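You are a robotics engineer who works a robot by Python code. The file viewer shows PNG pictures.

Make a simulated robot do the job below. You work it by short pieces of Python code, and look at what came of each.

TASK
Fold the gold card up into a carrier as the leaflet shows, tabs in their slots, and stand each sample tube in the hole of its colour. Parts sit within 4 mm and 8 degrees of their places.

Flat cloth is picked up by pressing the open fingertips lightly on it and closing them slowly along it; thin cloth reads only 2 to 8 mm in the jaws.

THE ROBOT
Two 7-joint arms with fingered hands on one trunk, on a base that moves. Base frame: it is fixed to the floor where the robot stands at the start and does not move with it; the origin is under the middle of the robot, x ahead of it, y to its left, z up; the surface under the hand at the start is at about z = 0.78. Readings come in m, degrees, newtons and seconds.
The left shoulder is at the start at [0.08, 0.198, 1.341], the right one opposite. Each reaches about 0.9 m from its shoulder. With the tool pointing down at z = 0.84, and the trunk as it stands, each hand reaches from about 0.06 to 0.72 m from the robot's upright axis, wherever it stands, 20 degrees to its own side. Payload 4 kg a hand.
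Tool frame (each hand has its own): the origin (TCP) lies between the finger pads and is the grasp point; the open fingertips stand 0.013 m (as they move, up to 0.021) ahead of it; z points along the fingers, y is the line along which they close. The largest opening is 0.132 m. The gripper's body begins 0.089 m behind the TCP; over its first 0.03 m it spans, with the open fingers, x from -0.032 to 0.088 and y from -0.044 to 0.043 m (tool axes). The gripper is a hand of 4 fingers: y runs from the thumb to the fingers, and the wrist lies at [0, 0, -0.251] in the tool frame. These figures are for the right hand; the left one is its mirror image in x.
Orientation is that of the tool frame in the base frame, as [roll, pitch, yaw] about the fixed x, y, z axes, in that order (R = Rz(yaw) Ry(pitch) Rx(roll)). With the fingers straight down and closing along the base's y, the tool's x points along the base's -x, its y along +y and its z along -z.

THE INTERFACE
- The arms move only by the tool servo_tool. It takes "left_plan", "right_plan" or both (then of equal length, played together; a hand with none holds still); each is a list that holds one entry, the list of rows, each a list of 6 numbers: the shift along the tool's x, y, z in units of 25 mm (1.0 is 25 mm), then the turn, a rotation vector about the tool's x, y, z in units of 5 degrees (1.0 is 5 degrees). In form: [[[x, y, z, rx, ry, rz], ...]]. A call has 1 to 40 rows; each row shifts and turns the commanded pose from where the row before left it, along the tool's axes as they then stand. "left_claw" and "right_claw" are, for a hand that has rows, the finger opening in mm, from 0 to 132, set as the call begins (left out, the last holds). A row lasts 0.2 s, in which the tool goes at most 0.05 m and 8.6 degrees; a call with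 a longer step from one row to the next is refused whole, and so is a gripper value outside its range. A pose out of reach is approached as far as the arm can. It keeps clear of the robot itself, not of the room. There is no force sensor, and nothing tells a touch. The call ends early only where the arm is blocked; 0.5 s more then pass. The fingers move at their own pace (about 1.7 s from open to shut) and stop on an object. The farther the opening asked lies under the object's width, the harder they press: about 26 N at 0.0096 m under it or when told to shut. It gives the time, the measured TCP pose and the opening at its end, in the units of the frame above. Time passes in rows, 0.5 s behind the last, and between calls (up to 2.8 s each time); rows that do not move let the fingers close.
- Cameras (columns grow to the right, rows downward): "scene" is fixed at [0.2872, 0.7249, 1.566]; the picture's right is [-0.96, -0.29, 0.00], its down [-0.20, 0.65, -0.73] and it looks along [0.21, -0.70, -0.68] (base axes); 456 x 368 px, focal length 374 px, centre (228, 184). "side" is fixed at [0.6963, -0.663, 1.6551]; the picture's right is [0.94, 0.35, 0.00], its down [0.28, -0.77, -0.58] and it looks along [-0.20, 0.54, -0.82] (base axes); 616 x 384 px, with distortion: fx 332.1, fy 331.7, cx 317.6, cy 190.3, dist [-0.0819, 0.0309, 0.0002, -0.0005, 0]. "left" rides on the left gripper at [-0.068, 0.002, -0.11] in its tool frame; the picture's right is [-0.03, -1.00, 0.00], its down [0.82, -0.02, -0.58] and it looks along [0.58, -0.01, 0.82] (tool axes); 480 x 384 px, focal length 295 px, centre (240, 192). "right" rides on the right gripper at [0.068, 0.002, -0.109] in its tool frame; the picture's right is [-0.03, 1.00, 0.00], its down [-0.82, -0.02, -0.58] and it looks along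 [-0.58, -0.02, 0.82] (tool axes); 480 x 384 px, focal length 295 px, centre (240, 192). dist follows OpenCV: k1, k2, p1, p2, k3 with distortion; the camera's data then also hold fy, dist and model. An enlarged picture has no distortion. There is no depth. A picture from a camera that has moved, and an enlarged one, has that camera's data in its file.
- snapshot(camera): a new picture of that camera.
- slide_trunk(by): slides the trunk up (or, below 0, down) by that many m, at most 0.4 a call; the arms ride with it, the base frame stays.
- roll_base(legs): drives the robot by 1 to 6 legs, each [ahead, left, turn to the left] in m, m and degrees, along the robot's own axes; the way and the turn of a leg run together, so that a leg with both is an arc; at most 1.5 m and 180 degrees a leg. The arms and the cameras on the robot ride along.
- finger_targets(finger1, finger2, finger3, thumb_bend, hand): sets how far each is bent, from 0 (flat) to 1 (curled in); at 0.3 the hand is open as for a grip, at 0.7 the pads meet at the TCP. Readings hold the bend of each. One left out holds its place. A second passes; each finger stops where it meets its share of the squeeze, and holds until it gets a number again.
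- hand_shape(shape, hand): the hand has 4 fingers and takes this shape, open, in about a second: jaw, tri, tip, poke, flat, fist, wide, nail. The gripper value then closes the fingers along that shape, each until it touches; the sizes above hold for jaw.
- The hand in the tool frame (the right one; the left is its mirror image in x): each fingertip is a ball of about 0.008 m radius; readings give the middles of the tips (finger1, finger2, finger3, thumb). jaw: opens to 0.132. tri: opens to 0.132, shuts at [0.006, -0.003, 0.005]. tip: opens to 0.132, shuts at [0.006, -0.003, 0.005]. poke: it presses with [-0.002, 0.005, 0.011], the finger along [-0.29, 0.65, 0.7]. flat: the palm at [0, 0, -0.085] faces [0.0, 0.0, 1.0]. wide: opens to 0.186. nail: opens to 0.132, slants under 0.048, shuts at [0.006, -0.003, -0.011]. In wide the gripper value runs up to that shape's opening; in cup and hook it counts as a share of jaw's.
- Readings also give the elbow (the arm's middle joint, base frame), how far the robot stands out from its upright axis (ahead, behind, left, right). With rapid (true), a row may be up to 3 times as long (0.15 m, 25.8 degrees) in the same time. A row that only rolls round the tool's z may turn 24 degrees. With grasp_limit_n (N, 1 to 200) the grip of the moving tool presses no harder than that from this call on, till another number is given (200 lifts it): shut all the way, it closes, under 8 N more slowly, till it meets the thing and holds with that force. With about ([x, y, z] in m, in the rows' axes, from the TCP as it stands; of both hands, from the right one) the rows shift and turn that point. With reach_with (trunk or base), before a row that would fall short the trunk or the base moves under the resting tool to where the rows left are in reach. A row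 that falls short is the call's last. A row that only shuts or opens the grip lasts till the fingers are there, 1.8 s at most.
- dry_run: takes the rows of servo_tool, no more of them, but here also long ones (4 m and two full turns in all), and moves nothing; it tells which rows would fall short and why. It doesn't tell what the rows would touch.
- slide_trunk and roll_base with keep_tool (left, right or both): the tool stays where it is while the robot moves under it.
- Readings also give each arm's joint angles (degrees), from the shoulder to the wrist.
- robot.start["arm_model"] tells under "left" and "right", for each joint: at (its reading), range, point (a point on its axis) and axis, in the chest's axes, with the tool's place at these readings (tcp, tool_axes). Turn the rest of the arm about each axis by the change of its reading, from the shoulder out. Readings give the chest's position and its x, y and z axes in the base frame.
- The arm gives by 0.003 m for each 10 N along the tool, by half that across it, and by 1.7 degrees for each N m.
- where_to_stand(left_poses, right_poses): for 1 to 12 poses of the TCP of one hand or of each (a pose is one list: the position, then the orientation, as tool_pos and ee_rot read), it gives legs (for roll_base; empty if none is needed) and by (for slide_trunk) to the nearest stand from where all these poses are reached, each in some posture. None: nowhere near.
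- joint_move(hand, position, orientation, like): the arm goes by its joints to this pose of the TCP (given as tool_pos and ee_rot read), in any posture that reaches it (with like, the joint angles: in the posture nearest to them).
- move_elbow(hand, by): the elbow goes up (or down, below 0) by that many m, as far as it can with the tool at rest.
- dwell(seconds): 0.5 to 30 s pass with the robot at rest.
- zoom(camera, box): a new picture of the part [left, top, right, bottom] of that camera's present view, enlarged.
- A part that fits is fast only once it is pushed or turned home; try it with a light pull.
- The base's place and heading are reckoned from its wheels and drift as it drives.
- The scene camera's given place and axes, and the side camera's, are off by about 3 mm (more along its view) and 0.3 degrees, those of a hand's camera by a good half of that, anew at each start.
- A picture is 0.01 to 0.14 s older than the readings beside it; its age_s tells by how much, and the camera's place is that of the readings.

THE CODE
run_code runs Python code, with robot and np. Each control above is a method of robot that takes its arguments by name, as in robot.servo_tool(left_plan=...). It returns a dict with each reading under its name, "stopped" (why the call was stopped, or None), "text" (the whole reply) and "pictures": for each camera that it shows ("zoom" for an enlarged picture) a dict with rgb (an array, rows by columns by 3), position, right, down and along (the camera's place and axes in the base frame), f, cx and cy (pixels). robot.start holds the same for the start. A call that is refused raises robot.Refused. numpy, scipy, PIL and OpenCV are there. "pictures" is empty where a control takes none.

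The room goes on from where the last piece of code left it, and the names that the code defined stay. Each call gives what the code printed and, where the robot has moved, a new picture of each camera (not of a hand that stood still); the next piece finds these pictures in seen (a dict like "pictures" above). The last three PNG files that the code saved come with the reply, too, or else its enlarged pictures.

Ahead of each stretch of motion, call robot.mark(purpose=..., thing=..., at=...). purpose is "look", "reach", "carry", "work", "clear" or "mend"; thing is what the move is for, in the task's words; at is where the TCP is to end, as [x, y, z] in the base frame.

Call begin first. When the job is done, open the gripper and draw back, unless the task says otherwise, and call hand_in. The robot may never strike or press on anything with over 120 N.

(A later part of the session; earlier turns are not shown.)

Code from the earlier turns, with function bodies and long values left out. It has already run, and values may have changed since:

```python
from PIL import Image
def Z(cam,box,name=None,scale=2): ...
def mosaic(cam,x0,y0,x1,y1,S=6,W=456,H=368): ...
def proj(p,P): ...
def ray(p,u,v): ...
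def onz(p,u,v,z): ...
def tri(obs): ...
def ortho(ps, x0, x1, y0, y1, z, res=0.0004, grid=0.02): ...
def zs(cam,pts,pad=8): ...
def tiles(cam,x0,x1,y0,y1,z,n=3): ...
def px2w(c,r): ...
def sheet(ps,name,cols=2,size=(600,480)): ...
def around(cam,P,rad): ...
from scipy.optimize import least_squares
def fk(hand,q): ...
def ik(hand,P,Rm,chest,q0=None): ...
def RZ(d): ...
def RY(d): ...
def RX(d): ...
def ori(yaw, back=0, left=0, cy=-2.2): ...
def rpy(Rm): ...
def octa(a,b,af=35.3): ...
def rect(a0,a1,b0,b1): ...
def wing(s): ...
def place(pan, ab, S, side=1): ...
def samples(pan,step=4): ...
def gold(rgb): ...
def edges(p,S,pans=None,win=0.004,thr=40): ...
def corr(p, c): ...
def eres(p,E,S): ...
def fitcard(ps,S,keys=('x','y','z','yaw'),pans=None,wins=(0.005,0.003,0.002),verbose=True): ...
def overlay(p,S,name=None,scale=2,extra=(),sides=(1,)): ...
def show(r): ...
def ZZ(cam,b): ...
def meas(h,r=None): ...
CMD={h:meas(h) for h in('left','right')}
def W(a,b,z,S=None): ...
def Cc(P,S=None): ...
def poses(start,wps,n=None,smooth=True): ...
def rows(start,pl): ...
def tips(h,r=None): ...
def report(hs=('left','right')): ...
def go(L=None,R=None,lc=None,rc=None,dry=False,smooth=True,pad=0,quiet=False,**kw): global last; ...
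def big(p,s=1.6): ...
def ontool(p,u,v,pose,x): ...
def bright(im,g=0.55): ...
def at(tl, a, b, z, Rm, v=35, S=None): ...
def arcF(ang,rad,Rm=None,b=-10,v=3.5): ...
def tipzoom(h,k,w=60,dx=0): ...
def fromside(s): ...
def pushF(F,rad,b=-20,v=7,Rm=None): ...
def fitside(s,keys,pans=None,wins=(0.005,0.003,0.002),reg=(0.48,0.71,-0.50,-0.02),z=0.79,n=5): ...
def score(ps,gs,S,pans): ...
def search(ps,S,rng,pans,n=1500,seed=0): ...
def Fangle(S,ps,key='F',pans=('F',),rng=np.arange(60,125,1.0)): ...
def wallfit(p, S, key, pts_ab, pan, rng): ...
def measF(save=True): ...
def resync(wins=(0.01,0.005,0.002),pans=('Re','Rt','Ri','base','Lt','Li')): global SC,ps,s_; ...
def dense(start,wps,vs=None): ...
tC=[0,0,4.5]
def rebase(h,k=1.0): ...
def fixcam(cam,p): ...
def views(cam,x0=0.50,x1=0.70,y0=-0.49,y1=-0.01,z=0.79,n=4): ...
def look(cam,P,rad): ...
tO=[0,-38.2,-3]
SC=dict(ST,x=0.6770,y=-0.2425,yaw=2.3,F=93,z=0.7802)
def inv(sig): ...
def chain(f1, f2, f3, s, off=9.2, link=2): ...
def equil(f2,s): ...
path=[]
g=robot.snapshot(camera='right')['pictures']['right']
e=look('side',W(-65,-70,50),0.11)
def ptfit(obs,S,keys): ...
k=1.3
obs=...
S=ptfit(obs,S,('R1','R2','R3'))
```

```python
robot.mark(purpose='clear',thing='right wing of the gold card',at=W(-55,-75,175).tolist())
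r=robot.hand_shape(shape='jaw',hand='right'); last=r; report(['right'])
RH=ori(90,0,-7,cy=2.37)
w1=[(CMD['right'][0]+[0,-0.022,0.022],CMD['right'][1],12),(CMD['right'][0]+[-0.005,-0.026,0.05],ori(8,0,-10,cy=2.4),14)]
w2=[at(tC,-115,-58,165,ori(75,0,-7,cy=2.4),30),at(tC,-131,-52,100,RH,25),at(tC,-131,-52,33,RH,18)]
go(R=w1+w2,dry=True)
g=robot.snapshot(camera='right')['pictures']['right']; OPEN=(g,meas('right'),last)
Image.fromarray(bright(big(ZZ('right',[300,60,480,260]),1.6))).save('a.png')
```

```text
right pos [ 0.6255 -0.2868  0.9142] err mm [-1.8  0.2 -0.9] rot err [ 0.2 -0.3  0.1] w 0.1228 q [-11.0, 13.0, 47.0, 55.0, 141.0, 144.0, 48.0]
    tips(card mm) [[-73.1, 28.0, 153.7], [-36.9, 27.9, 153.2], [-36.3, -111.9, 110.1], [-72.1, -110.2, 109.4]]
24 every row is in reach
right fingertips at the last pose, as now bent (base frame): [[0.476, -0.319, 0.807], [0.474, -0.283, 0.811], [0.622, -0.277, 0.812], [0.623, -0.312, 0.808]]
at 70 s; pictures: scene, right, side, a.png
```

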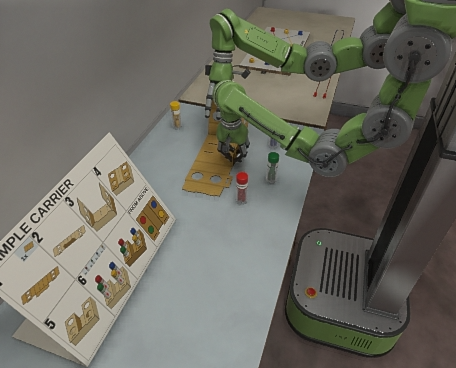

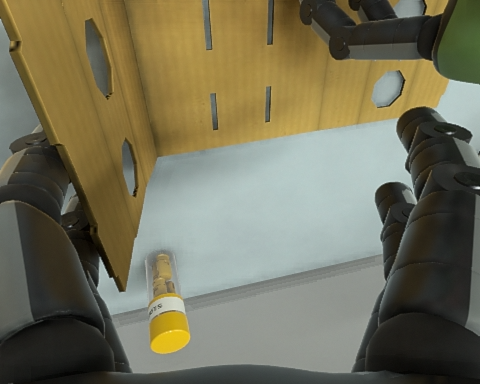

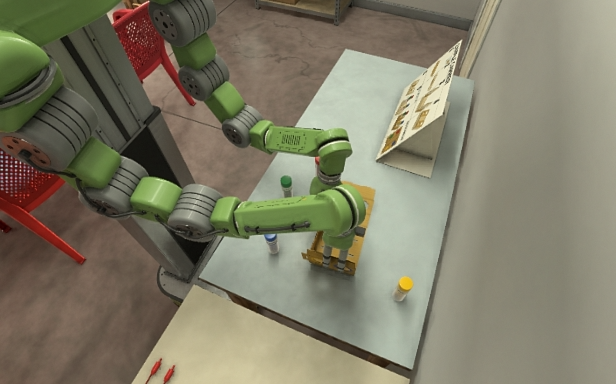

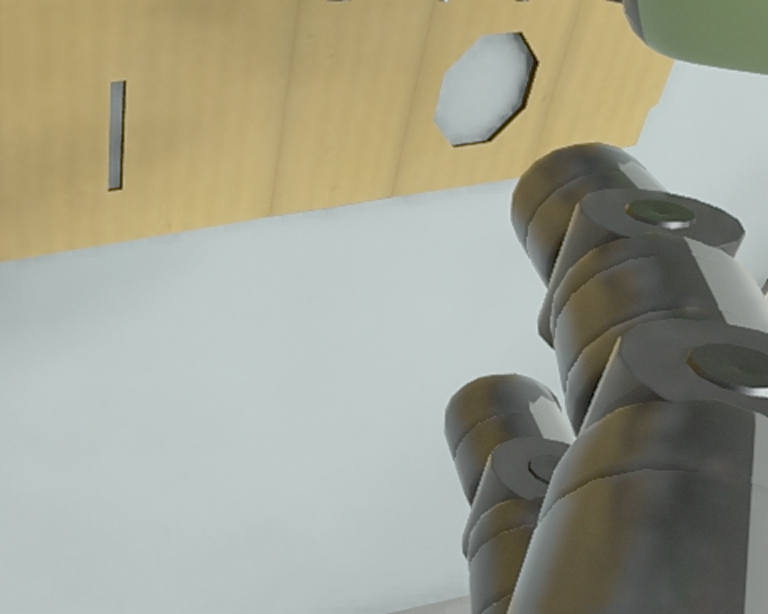

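```python
zz=ZZ('right',[300,60,480,260]); print('DIP',ontool(zz,660/1.6,212/1.6,meas('right'),0.0265),'PIP',ontool(zz,745/1.6,365/1.6,meas('right'),0.028))
w1=[(CMD['right'][0]+[0,-0.028,0.012],CMD['right'][1],12),(CMD['right'][0]+[-0.003,-0.04,0.05],ori(5,0,-12,cy=2.4),14)]
r=go(R=w1)
e=look('side',W(-65,-110,50),0.11); g=robot.snapshot(camera='right')['pictures']['right']
S=search([e],dict(SC,R1=58,R2=2,R3=0),dict(R1=10,R2=4),['Rt','Ri'],n=300); print(S)
sheet([overlay(g,S,None,1.3),overlay(e,S,None,1.3,sides=(-1,))],'a.png',2)
```

```text
DIP [ 26.5  71.2 -13.8] PIP [ 28.   58.8 -46.9]
rows 8 t 72.1
right pos [ 0.6223 -0.326   0.9659] err mm [-2.   1.   0.8] rot err [ 0.2 -0.2  0. ] w 0.1316 q [-9.0, 9.0, 66.0, 42.0, 129.0, 153.0, 32.0]
    tips(card mm) [[-84.1, -10.9, 198.7], [-47.8, -7.5, 199.2], [-34.6, -152.1, 168.6], [-70.6, -155.2, 167.9]]
{'x': 0.6784, 'y': -0.2409, 'z': 0.7802, 'yaw': 2.37, 'F': 93, 'L1': np.float64(0.16334335024400426), 'L2': 0, 'L3': 0, 'R1': 52.29450467118474, 'R2': 1.0737234549560735, 'R3': 0}
at 72 s; pictures: scene, right, side, a.png
```

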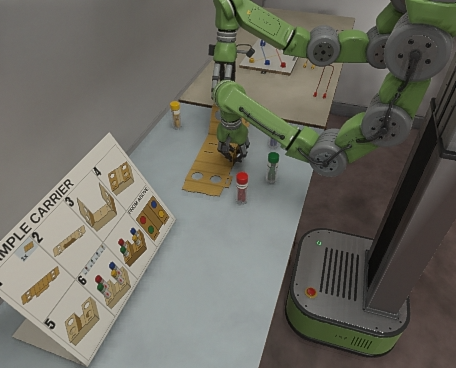

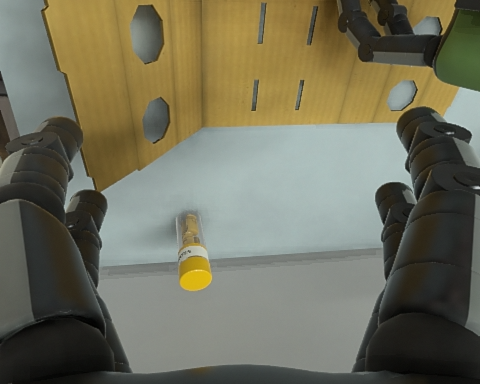

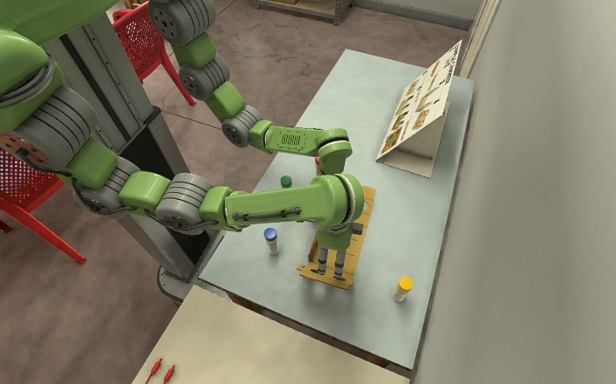

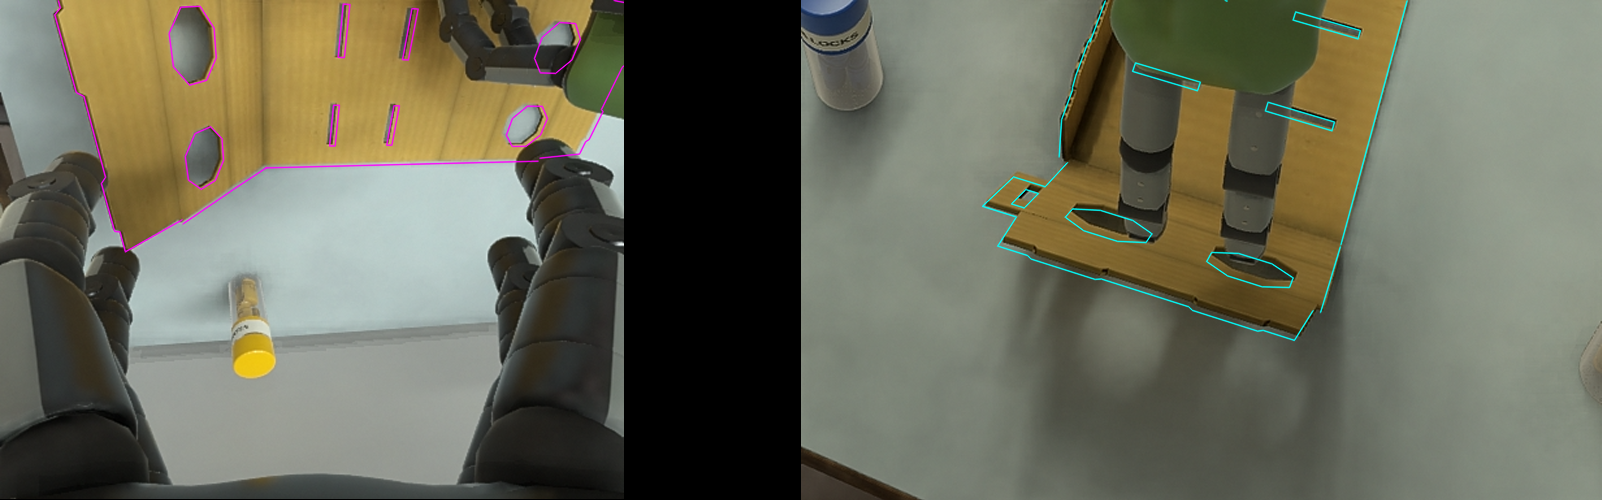

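```python
w2=[at(tC,-112,-62,160,ori(62,0,-8,cy=2.4),30),at(tC,-131,-52,90,RH,25),at(tC,-131,-52,32,RH,16)]
robot.mark(purpose='reach',thing='front wall of the gold card',at=w2[-1][0].tolist())
r=go(R=w2,rc=30)
g=robot.snapshot(camera='right')['pictures']['right']
Image.fromarray(bright(overlay(g,dict(SC,R1=53),None,1.4))).save('a.png')
```

```text
rows 19 t 76.3
right pos [ 0.5481 -0.2976  0.8122] err mm [-1.6  1.2 -1.8] rot err [ 0.2 -0.3  0.2] w 0.0308 q [-17.0, -14.0, 69.0, 44.0, 146.0, 119.0, -25.0]
    tips(card mm) [[-155.8, -67.8, 27.4], [-155.5, -32.3, 32.4], [-109.5, -32.5, 32.3], [-109.8, -68.6, 27.9]]
at 76 s; pictures: scene, right, side, a.png
```

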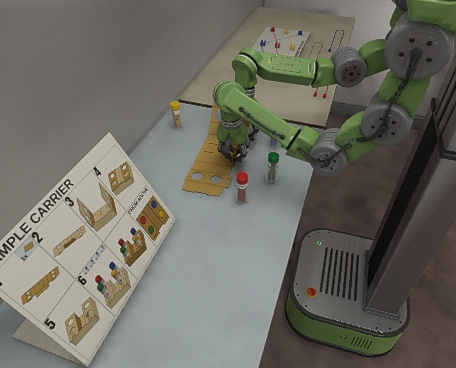

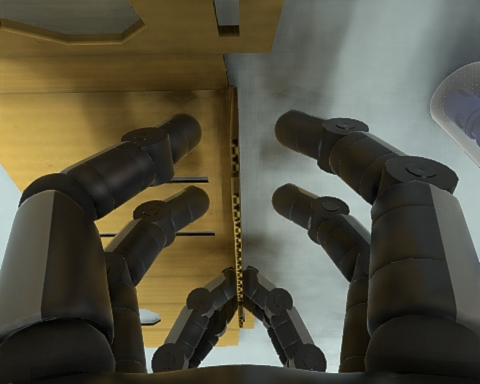

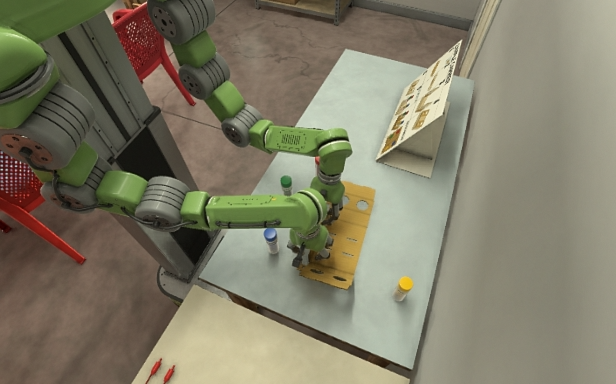

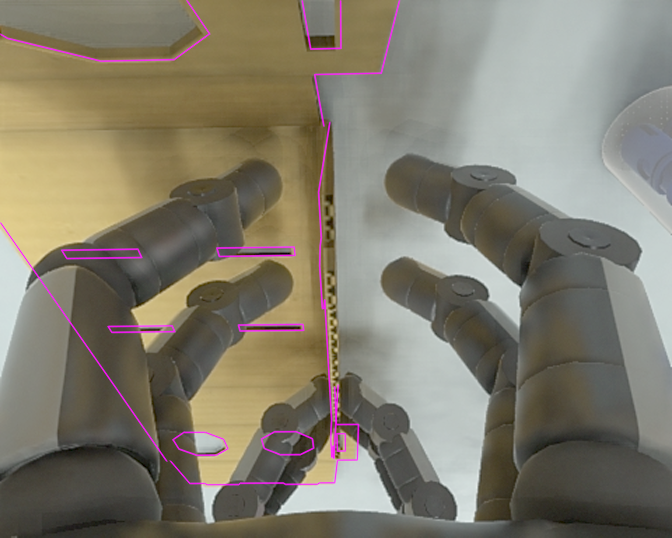

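```python
rebase('right',0.6)
robot.mark(purpose='reach',thing='left wing of the gold card',at=W(-54,217,30).tolist())
r=robot.servo_tool(right_plan=[[[0,0,0,0,0,0]]],right_claw=0,grasp_limit_n=22); last=r
PIN=Cc(CMD['right'][0]+CMD['right'][1]@np.array(tC)/1000); print('pinch cmd',PIN)
tOL=[0,33,5]   # left hand, yaw 180: outer fingers are on -y
LW=ori(180,0,27,cy=2.4); print(LW[:,1])
tOL=[0,-33,5]
Lw=[(CMD['left'][0]+[0,0,0.003],CMD['left'][1],10,2.5),(CMD['left'][0]+[0,0.008,0.045],CMD['left'][1],18),(W(-95,140,95),ori(140,0,20,cy=2.4),30),at(tOL,-54,248,45,LW,25),at(tOL,-54,248,14,LW,14)]
Rw=[(CMD['right'][0],CMD['right'][1],10,18),at(tC,PIN[0],PIN[1]-2,PIN[2]+6,ori(90,0,-11.5,cy=2.37),4)+(5,)]
go(L=Lw,R=Rw,dry=True)
```

```text
pinch cmd [-131.9  -51.2   30.9]
[ 0.03731148 -0.89022496  0.4539905 ]
25 every row is in reach
left fingertips at the last pose, as now bent (base frame): [[0.598, -0.03, 0.813], [0.634, -0.027, 0.811], [0.633, -0.016, 0.806], [0.597, -0.019, 0.807]]
right fingertips at the last pose, as now bent (base frame): [[0.544, -0.317, 0.811], [0.543, -0.282, 0.819], [0.555, -0.281, 0.818], [0.557, -0.317, 0.812]]
at 78 s; pictures: scene, right, side
```

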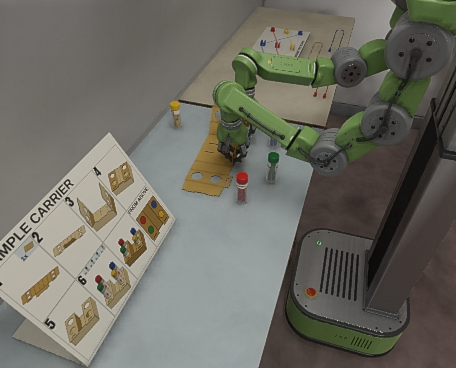

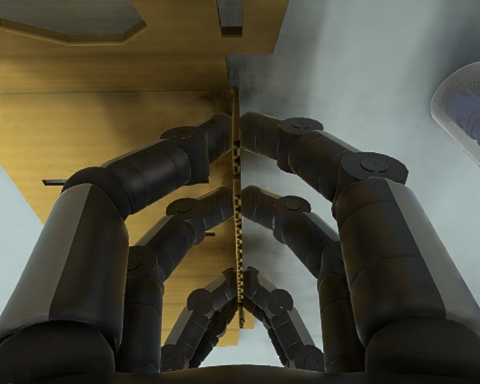

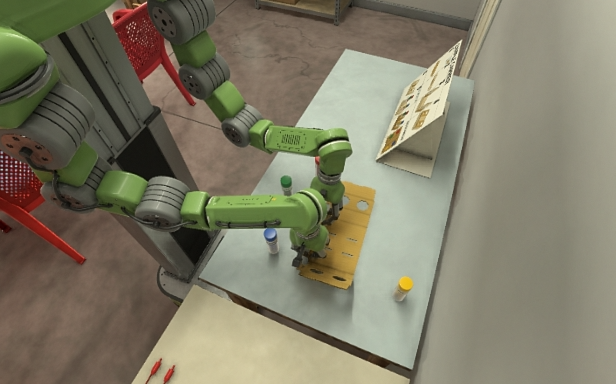

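```python
r=go(L=Lw,R=Rw,lc=50)
gs=[ZZ('left',[40,0,280,192]),ZZ('left',[40,130,280,322])]
ps=views('side')+views('scene',y0=-0.2,n=2)
S=dict(SC,roll=4.5,z=0.7902,pitch=0,R1=53,L1=-1)
S=search(ps+gs,S,dict(x=0.003,y=0.003,z=0.005,roll=1,pitch=2,yaw=1,L1=2),['Lt','Li','Le','base'],n=600)
S,E=fitcard(ps+gs,S,keys=('x','y','z','yaw','roll','pitch','L1','L2'),pans=['base','Lt','Li','Le'],wins=(0.004,0.002))
print(Cc(place('Li',[(-110,224.5),(-83,221.7),(-47,221.7),(-20,224.5)],S,-1)), Cc(tips('left')))
sheet([overlay(seen['left'] if 0 else robot.snapshot(camera='left')['pictures']['left'],S,None,1.3),overlay(ps[3],S,None,1.3)],'a.png',2)
```

```text
rows 25 t 84.8
left pos [ 0.617  -0.0207  0.8116] err mm [1.7 1.8 0.7] rot err [0.4 0.  0.2] w 0.0502 q [18.0, 24.0, 6.0, 73.0, 154.0, 139.0, 30.0]
    tips(card mm) [[-70.9, 190.8, 44.7], [-34.2, 190.1, 44.4], [-34.9, 250.1, 14.9], [-70.0, 249.7, 14.8]]
right pos [ 0.5489 -0.3002  0.8189] err mm [0.1 0.2 0.1] rot err [-0.1 -0.3  0.2] w 0.0013 q [-14.0, -15.0, 67.0, 48.0, 150.0, 120.0, -28.0]
    tips(card mm) [[-136.9, -70.8, 33.9], [-136.7, -35.0, 40.2], [-124.8, -35.2, 40.6], [-125.4, -70.5, 33.9]]
{'x': 0.6782, 'y': -0.2398, 'z': 0.7852, 'yaw': 2.8843, 'roll': 3.041, 'pitch': 2.4246, 'L1': 1.4046, 'L2': -0.4821} 635 med 0.17
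[[-111.5  224.2   25.8]
 [ -84.5  221.7   24.4]
 [ -48.5  222.    22.9]
 [ -21.6  225.    22. ]] [[-70.9 190.8  44.7]
 [-34.2 190.1  44.4]
 [-34.9 250.1  14.9]
 [-70.  249.7  14.8]]
at 85 s; pictures: scene, right, left, side, a.png
```

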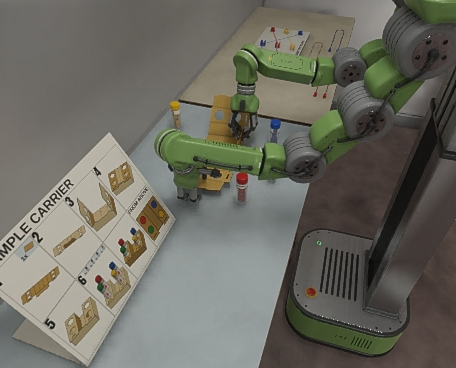

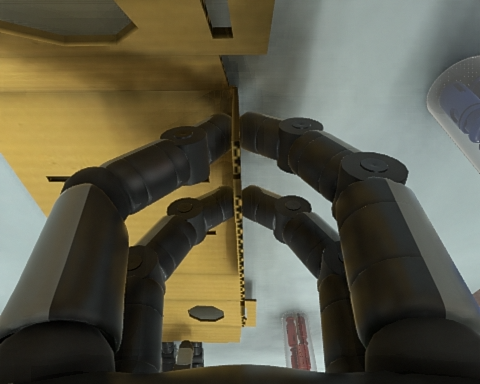

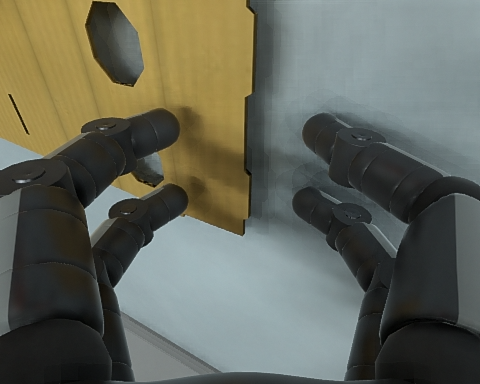

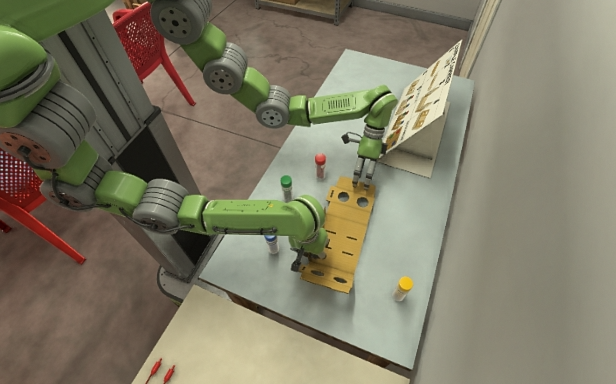

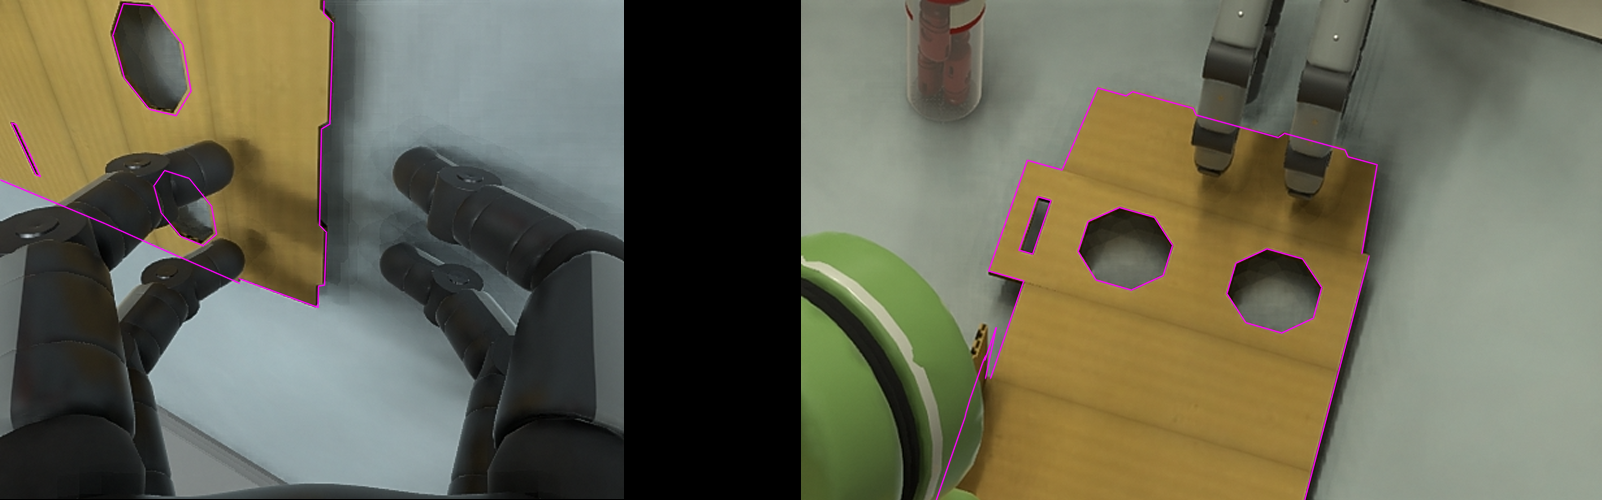

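```python
rebase('left',0.6)
robot.mark(purpose='work',thing='left wing of the gold card',at=W(-54,10,137).tolist())
Lw=[at(tOL,-54,238,12.5,LW,8),at(tOL,-54,216,12.5,LW,8),at(tOL,-54,215,14,LW,8)+(3,)]
Rw=[(CMD['right'][0],CMD['right'][1],10,4),at(tC,PIN[0],PIN[1],PIN[2]-3,RH,4)+(3,)]
r=go(L=Lw,R=Rw)
path=[]
for f,t in(((12,8,3),26),((25,11,4),25),((40,11,4),24),((55,11,4),23),((70,11,4),22),((85,11,4),21),((102,11,4),20)):
    u,z=chain(*f,29); path.append(at(tOL,-54,u,z,ori(180,0,t,cy=2.4),15))
go(L=path,dry=True)
ps=views('side'); S,E=fitcard(ps,dict(SC,R1=53,L1=7,L2=4),keys=('x','y','yaw','L1'),pans=['base','Lt','Le'],wins=(0.005,0.003,0.002))
Image.fromarray(overlay(robot.snapshot(camera='left')['pictures']['left'],S,None,1.0)).save('a.png')
```

```text
rows 10 t 87.1
left pos [ 0.6164 -0.0552  0.8129] err mm [-0.3  0.2  2. ] rot err [ 0.4 -0.1  0.2] w 0.0512 q [14.0, 22.0, 6.0, 76.0, 155.0, 137.0, 35.0]
    tips(card mm) [[-73.0, 156.3, 46.0], [-36.3, 155.6, 45.7], [-36.8, 215.7, 16.2], [-73.3, 215.9, 15.9]]
right pos [ 0.549  -0.2964  0.8115] err mm [0.2 1.7 1.6] rot err [ 0.3 -0.3  0.2] w 0.0013 q [-17.0, -14.0, 66.0, 46.0, 146.0, 119.0, -26.0]
    tips(card mm) [[-136.6, -67.5, 27.7], [-136.4, -31.3, 31.4], [-124.5, -31.6, 31.9], [-125.1, -67.2, 27.7]]
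18 every row is in reach
left fingertips at the last pose, as now bent (base frame): [[0.607, -0.264, 0.927], [0.643, -0.263, 0.927], [0.64, -0.201, 0.905], [0.603, -0.201, 0.904]]
{'x': 0.6786, 'y': -0.2383, 'yaw': 2.8688, 'L1': 6.6428} 369 med 0.07
at 87 s; pictures: scene, right, left, side, a.png
```

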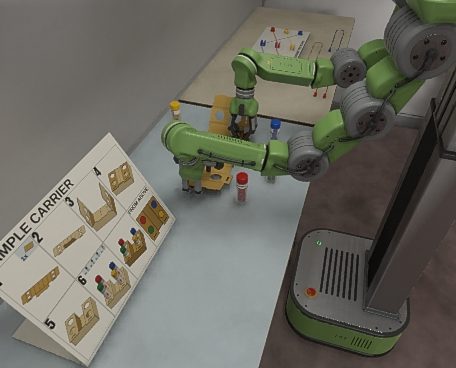

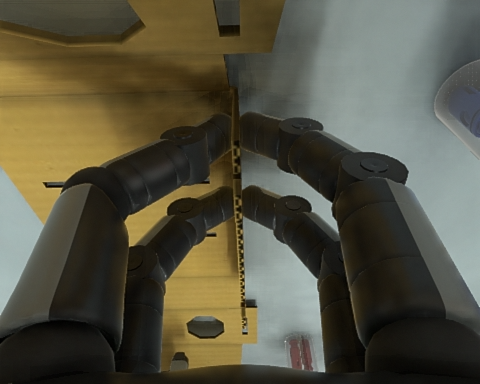

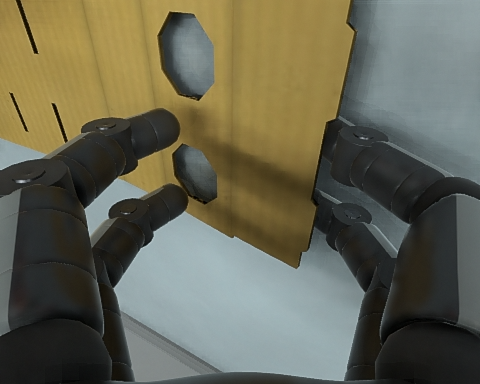

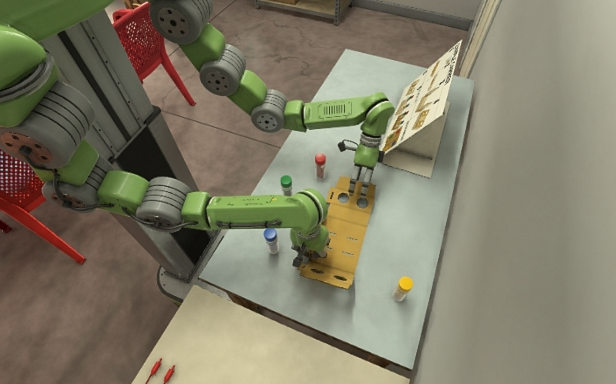

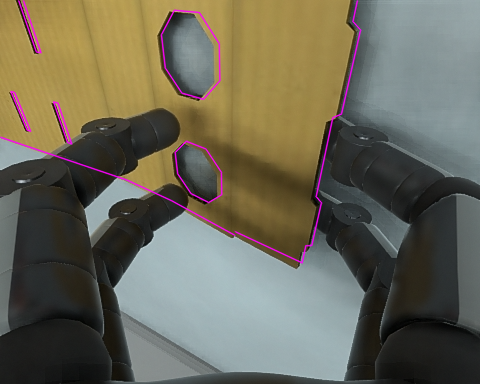

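```python
SC.update(x=0.6786,y=-0.2383,yaw=2.87,R1=53,R2=1,L1=0)
path=[]
for f,t in(((14,8,3),26),((25,11,4),25),((40,11,4),24),((55,11,4),23),((70,11,4),22),((85,11,4),21),((102,11,4),20)):
    u,z=chain(*f,30); path.append(at(tOL,-54,u,z,ori(180,0,t,cy=2.87),15))
r=go(L=path)
def trio(S,c=(-65,30,50),rad=0.11,name='a.png',cams=('right','left','scene'),sides=(1,-1),k=1.3):
    P={}
    for cam in cams: P[cam]=robot.snapshot(camera=cam)['pictures'][cam] if cam in('left','right') else look(cam,W(*c),rad)
    sheet([bright(overlay(P[cam],S,None,k,sides=sides),0.7) for cam in cams],name,len(cams)); return P
S=dict(SC,L1=102,L2=11,L3=4,F=91)
P=trio(S)
```

```text
rows 18 t 91.2
left pos [ 0.624  -0.2307  0.9225] err mm [-0.  -2.8  0.8] rot err [0.9 0.4 0. ] w 0.0508 q [-11.0, 24.0, 17.0, 80.0, 136.0, 153.0, 49.0]
    tips(card mm) [[-72.9, -22.5, 151.5], [-36.2, -23.3, 150.8], [-36.8, 40.1, 129.4], [-73.7, 40.0, 128.6]]
at 91 s; pictures: scene, left, side, a.png
```

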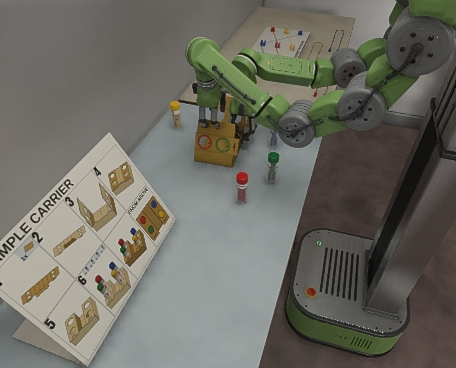

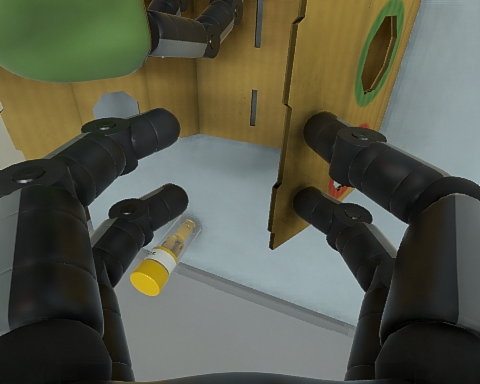

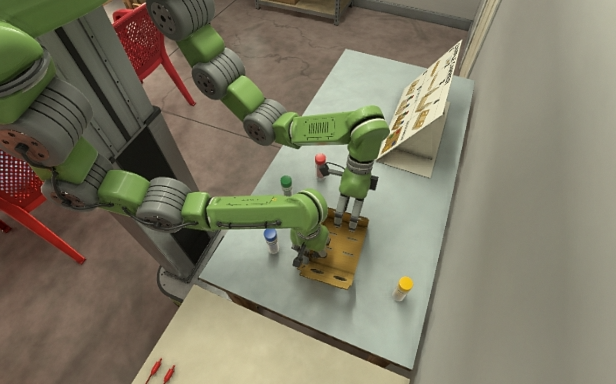

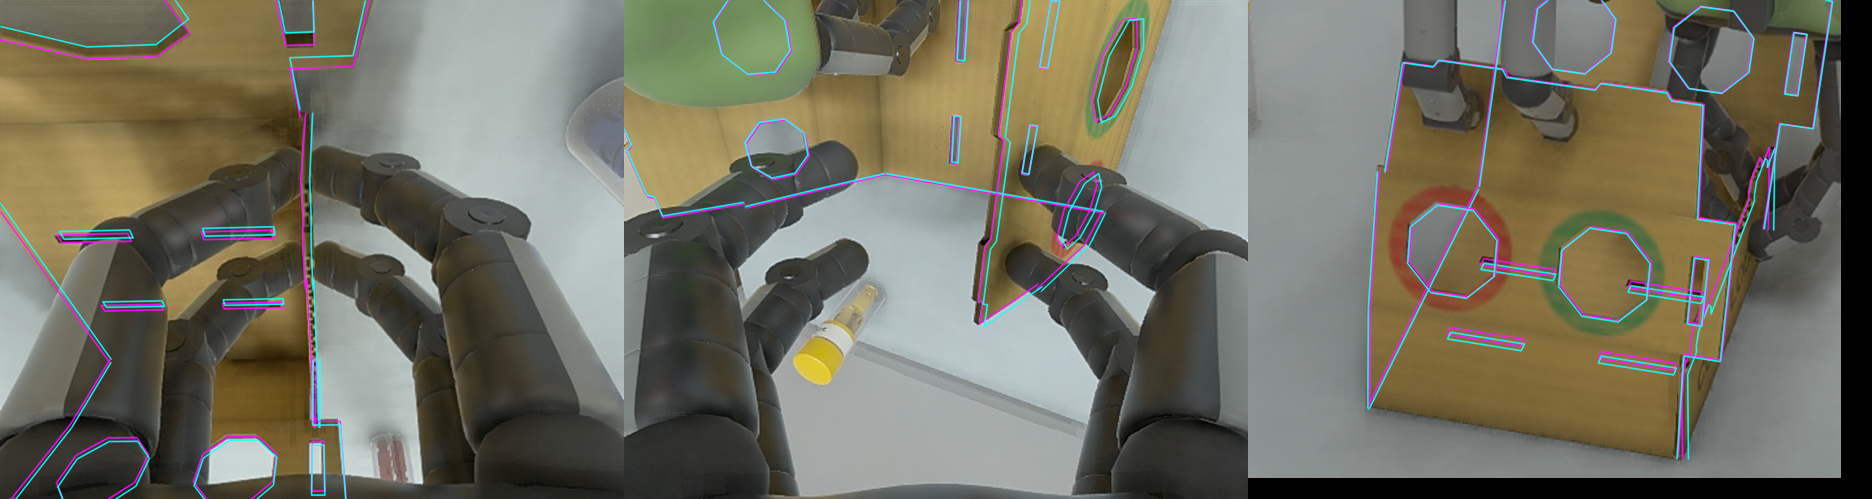

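```python
rebase('left',0.5)
tI=[0,53,5]; tOL=[0,-53,5]
L20=ori(180,0,20,cy=2.87)
print('now TCP',Cc(CMD['left'][0]))
def topL(h1,h2,d=35,Rm=None,v=9,a=-45,dz=0):
    u,z=chain(h1,h2,0,d,off=9.6,link=1); return at(tI,a,u,z+dz,L20 if Rm is None else Rm,v)
w=[at(tOL,-52,85,140,L20,25),at(tOL,-50,140,153,L20,25),at(tI,-47,120,172,L20,32),at(tI,-45,160,150,L20,28),at(tI,-45,158,92,L20,24),at(tI,-45,125,84,L20,18),at(tI,-45,85,84,L20,14),topL(104,12),topL(104,30),topL(101,48)]
robot.mark(purpose='work',thing='left top of the gold card',at=w[-1][0].tolist())
for x in w: print(Cc(x[0]+x[1]@np.array(tI)/1000),Cc(x[0]+x[1]@np.array(tOL)/1000))
go(L=w,dry=True)
```

```text
now TCP [-54.1  11.7 144.6]
[-52.  -14.6 176.3] [-52.  85. 140.]
[-50.   40.4 189.3] [-50. 140. 153.]
[-47. 120. 172.] [-47.  219.6 135.7]
[-45. 160. 150.] [-45.  259.6 113.7]
[-45. 158.  92.] [-45.  257.6  55.7]
[-45. 125.  84.] [-45.  224.6  47.7]
[-45.  85.  84.] [-45.  184.6  47.7]
[-45.   60.9  82.4] [-45.  160.5  46.2]
[-45.   50.2  78.6] [-45.  149.8  42.3]
[-45.   44.9  73.5] [-45.  144.5  37.3]
22 every row is in reach
left fingertips at the last pose, as now bent (base frame): [[0.612, -0.177, 0.844], [0.648, -0.175, 0.844], [0.645, -0.113, 0.822], [0.608, -0.115, 0.822]]
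at 91 s; pictures: scene, side
```

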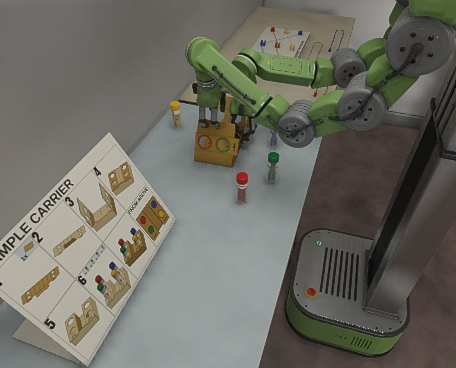

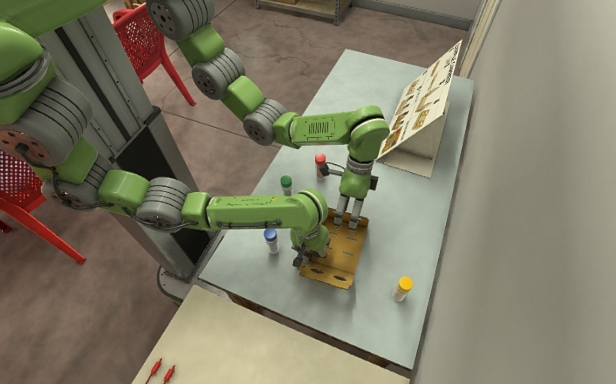

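```python
r=go(L=w,lc=90)
S=dict(SC,L1=101,L2=48,L3=0,F=91)
P=trio(S,c=(-75,40,45),rad=0.1); print(last['left_fingertips'])
```

```text
rows 22 t 96.1
left pos [ 0.6296 -0.1392  0.844 ] err mm [0.8 5.1 6.4] rot err [-0.6  0.2 -0.2] w 0.0863 q [1.0, 19.0, 17.0, 71.0, 153.0, 132.0, 50.0]
    tips(card mm) [[-62.5, 55.5, 79.2], [-26.0, 50.7, 80.6], [-25.8, 149.5, 42.9], [-63.3, 149.5, 43.4]]
[[-0.0184, 0.0475, 0.0044], [0.0181, 0.0524, 0.0046], [0.0181, -0.0533, 0.0051], [-0.0194, -0.0531, 0.0048]]
at 96 s; pictures: scene, left, side, a.png
```

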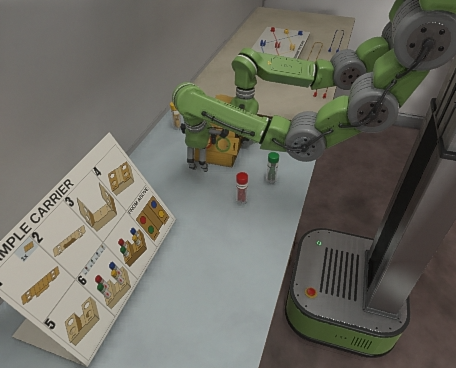

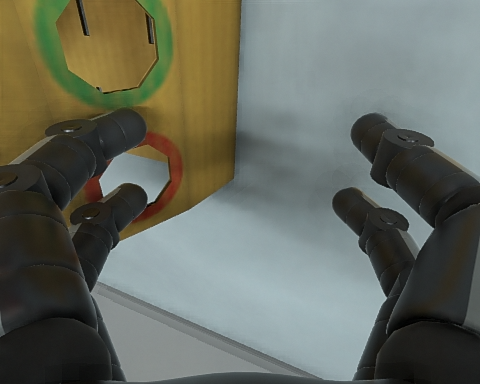

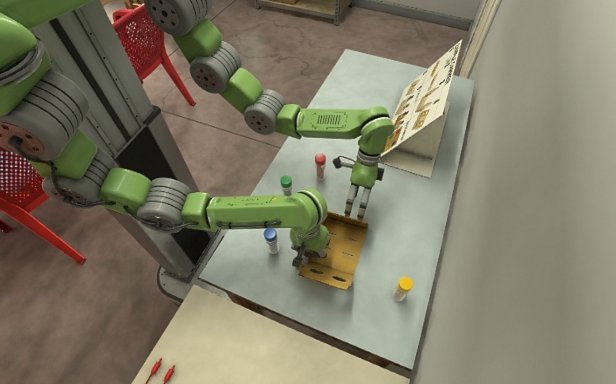

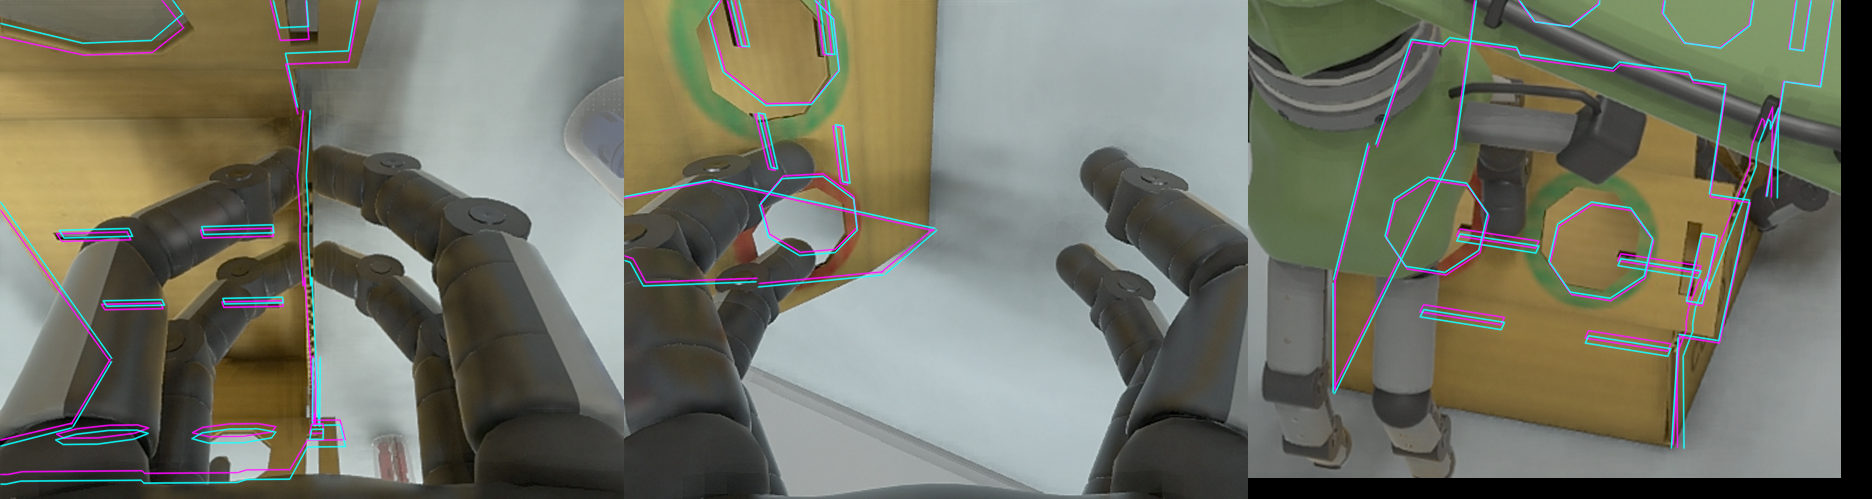

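```python
a=look('scene',W(-132,60,50),0.035); b=look('side',W(-100,50,50),0.06); c=ZZ('right',[150,280,330,384])
ps=views('side')
S1_,E=fitcard(ps,dict(S,yaw=1.2,x=SC['x'],y=SC['y']-0.003),keys=('x','y','yaw'),pans=['base'],wins=(0.006,0.003,0.002))
sheet([bright(big(a,1.6),0.7),bright(big(b,1.5),0.7)],'a.png',2); Image.fromarray(bright(big(c,1.6),0.6)).save('b.png')
```

```text
{'x': 0.6796, 'y': -0.242, 'yaw': 1.4698} 163 med 0.06
at 96 s; pictures: a.png, b.png
```

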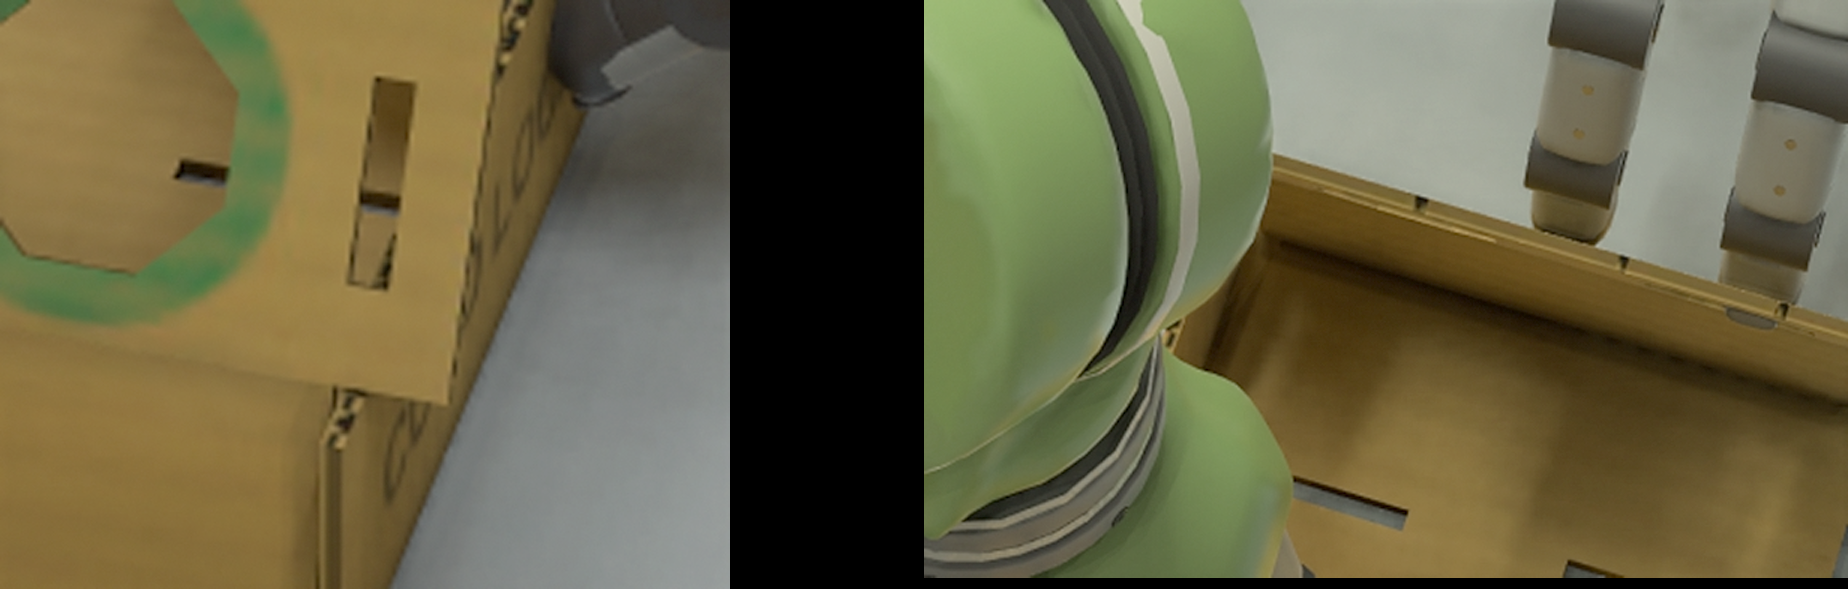

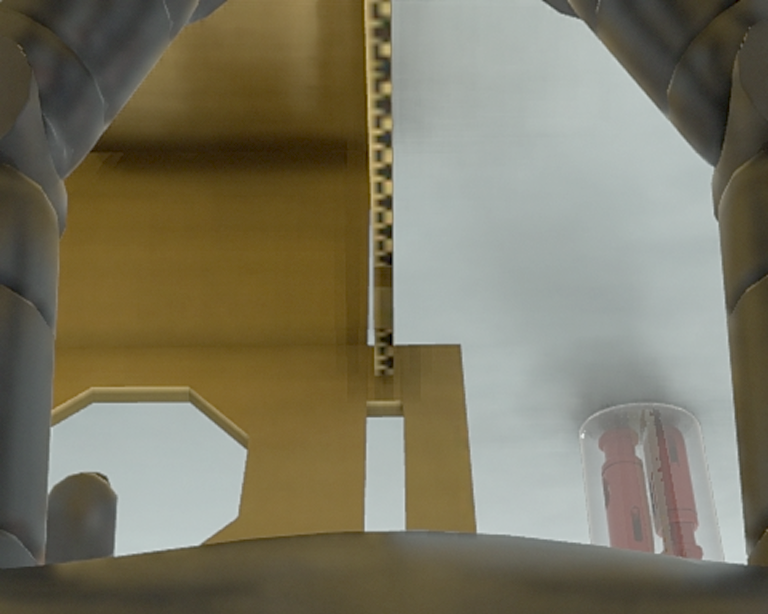

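```python
report(['right']); print(last['right_fingertips'],last['chest position'],last['chest axes'])
SC.update(x=S1_['x'],y=S1_['y'],yaw=S1_['yaw'])
sc=look('scene',W(-75,40,45),0.1); gl=robot.snapshot(camera='left')['pictures']['left']
k=1.6
obs=[(a,'Lt',(-143.1,124.1),-1,447/k,403/k),(a,'Lt',(-134.3,163.3),-1,417/k,82/k),(a,'Lt',(-128.6,163.3),-1,374/k,77/k),(a,'Lt',(-134.3,137),-1,389/k,291/k),
 (c,'Lt',(-143.1,124.1),1,461/k,345/k),(c,'Lt',(-134.3,137),1,402/k,402/k),(b,'Li',(-46,224.5),0,(1622-924)/1.5,262/1.5),(b,'Li',(-85,224.5),0,(1422-924)/1.5,203/1.5)]
S=ptfit(obs,dict(SC,L1=104,L2=18,L3=0,F=91),('L1','L2'))
P=trio(S,c=(-75,40,45),rad=0.1); print(Cc(tips('left')))
```

```text
right pos [ 0.5487 -0.2966  0.8114] err mm [-0.1  1.5  1.5] rot err [ 0.2 -0.4 -0.1] w 0.0016 q [-17.0, -9.0, 53.0, 56.0, 146.0, 121.0, -26.0]
    tips(card mm) [[-139.1, -68.9, 28.1], [-137.2, -32.9, 31.3], [-125.3, -33.3, 31.8], [-126.3, -70.5, 27.9]]
[[0.0178, 0.0063, 0.0036], [-0.0183, 0.0048, 0.0049], [-0.0181, -0.0071, 0.0045], [0.0193, -0.0065, 0.0037]] [0.0618, -0.2521, 1.3059] [[1.0, -0.0006, -0.0005], [0.0006, 1.0, -0.0013], [0.0005, 0.0013, 1.0]]
{'L1': 104.4655, 'L2': 15.3388} res [ 0.   0.5  0.7  0.5  0.5  0.2  0.6  0.4  0.  -0.1  0.6 -0.2  1.1  0.2
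 -2.  -0.6]
[[-64.7  57.6  79.2]
 [-28.1  53.8  80.6]
 [-30.4 152.5  42.9]
 [-67.8 151.6  43.4]]
at 96 s; pictures: a.png
```

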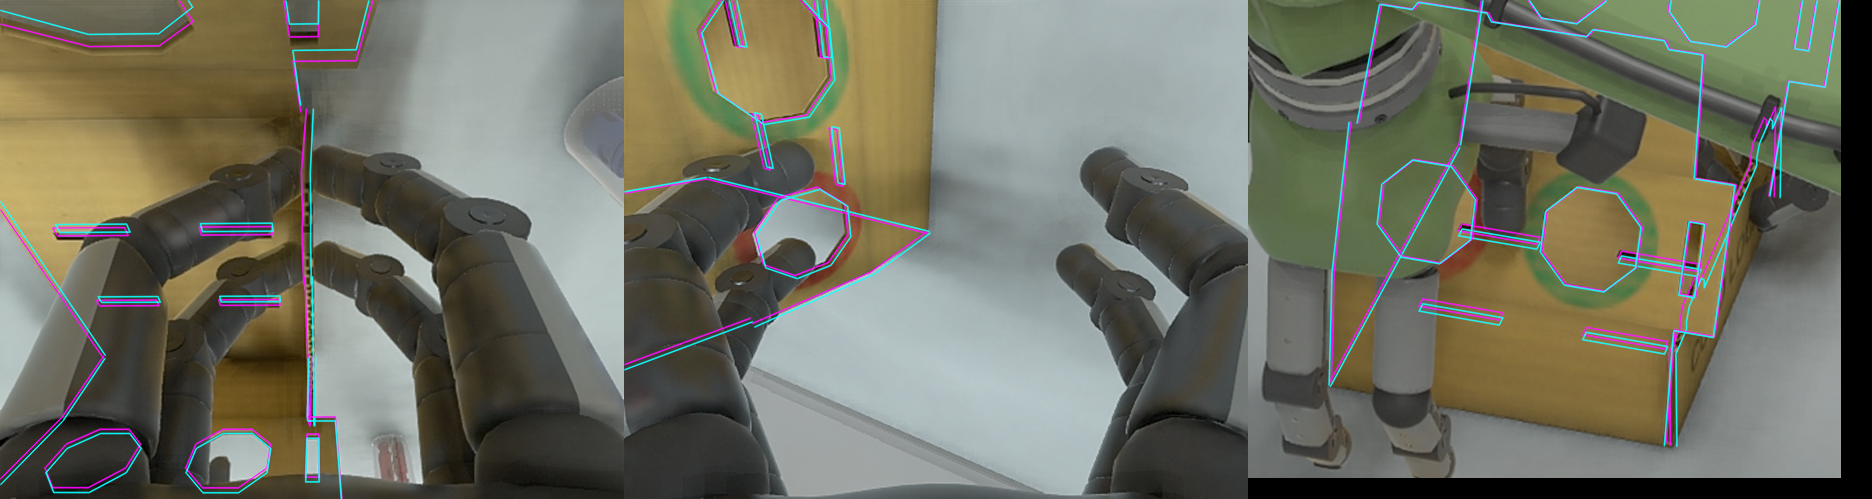

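```python
def topL(h1,h2,d=35,lag=0,Rm=None,v=6,a=-45):
    u,z=chain(h1,h2,0,d,off=9.2-lag,link=1); return at(tI,a,u,z,L20 if Rm is None else Rm,v)
L20=ori(180,0,20,cy=1.8)
w=[topL(104,32,35,12.5),topL(100.5,54,35,10)]
for x in w: print(Cc(x[0]+x[1]@np.array(tI)/1000))
print(Cc(CMD['left'][0]+CMD['left'][1]@np.array(tI)/1000))
r=go(L=w); print(last['left_fingertips'])
ps=views('side'); S1_,E=fitcard(ps,S,keys=('x','y','yaw'),pans=['base'],wins=(0.005,0.003,0.002)); SC.update(x=S1_['x'],y=S1_['y'],yaw=S1_['yaw'])
S=dict(SC,L1=100.5,L2=54,L3=0,F=91)
P=trio(S,c=(-75,40,45),rad=0.1)
```

```text
[-45.   40.1  68.7]
[-45.   38.4  61.7]
[-47.   47.5  73.5]
rows 3 t 97.2
left pos [ 0.6354 -0.1435  0.8398] err mm [ 3.4  9.8 14. ] rot err [-1.6  0.3 -0.3] w 0.0873 q [0.0, 21.0, 15.0, 68.0, 155.0, 129.0, 50.0]
    tips(card mm) [[-60.0, 51.9, 76.2], [-23.4, 49.2, 77.2], [-23.7, 147.3, 37.8], [-61.2, 147.2, 38.4]]
[[-0.0184, 0.0494, 0.0047], [0.0181, 0.0524, 0.0046], [0.0181, -0.0533, 0.0051], [-0.0194, -0.0531, 0.0048]]
{'x': 0.6822, 'y': -0.2497, 'yaw': -2.7296} 121 med 0.04
at 97 s; pictures: scene, left, side, a.png
```

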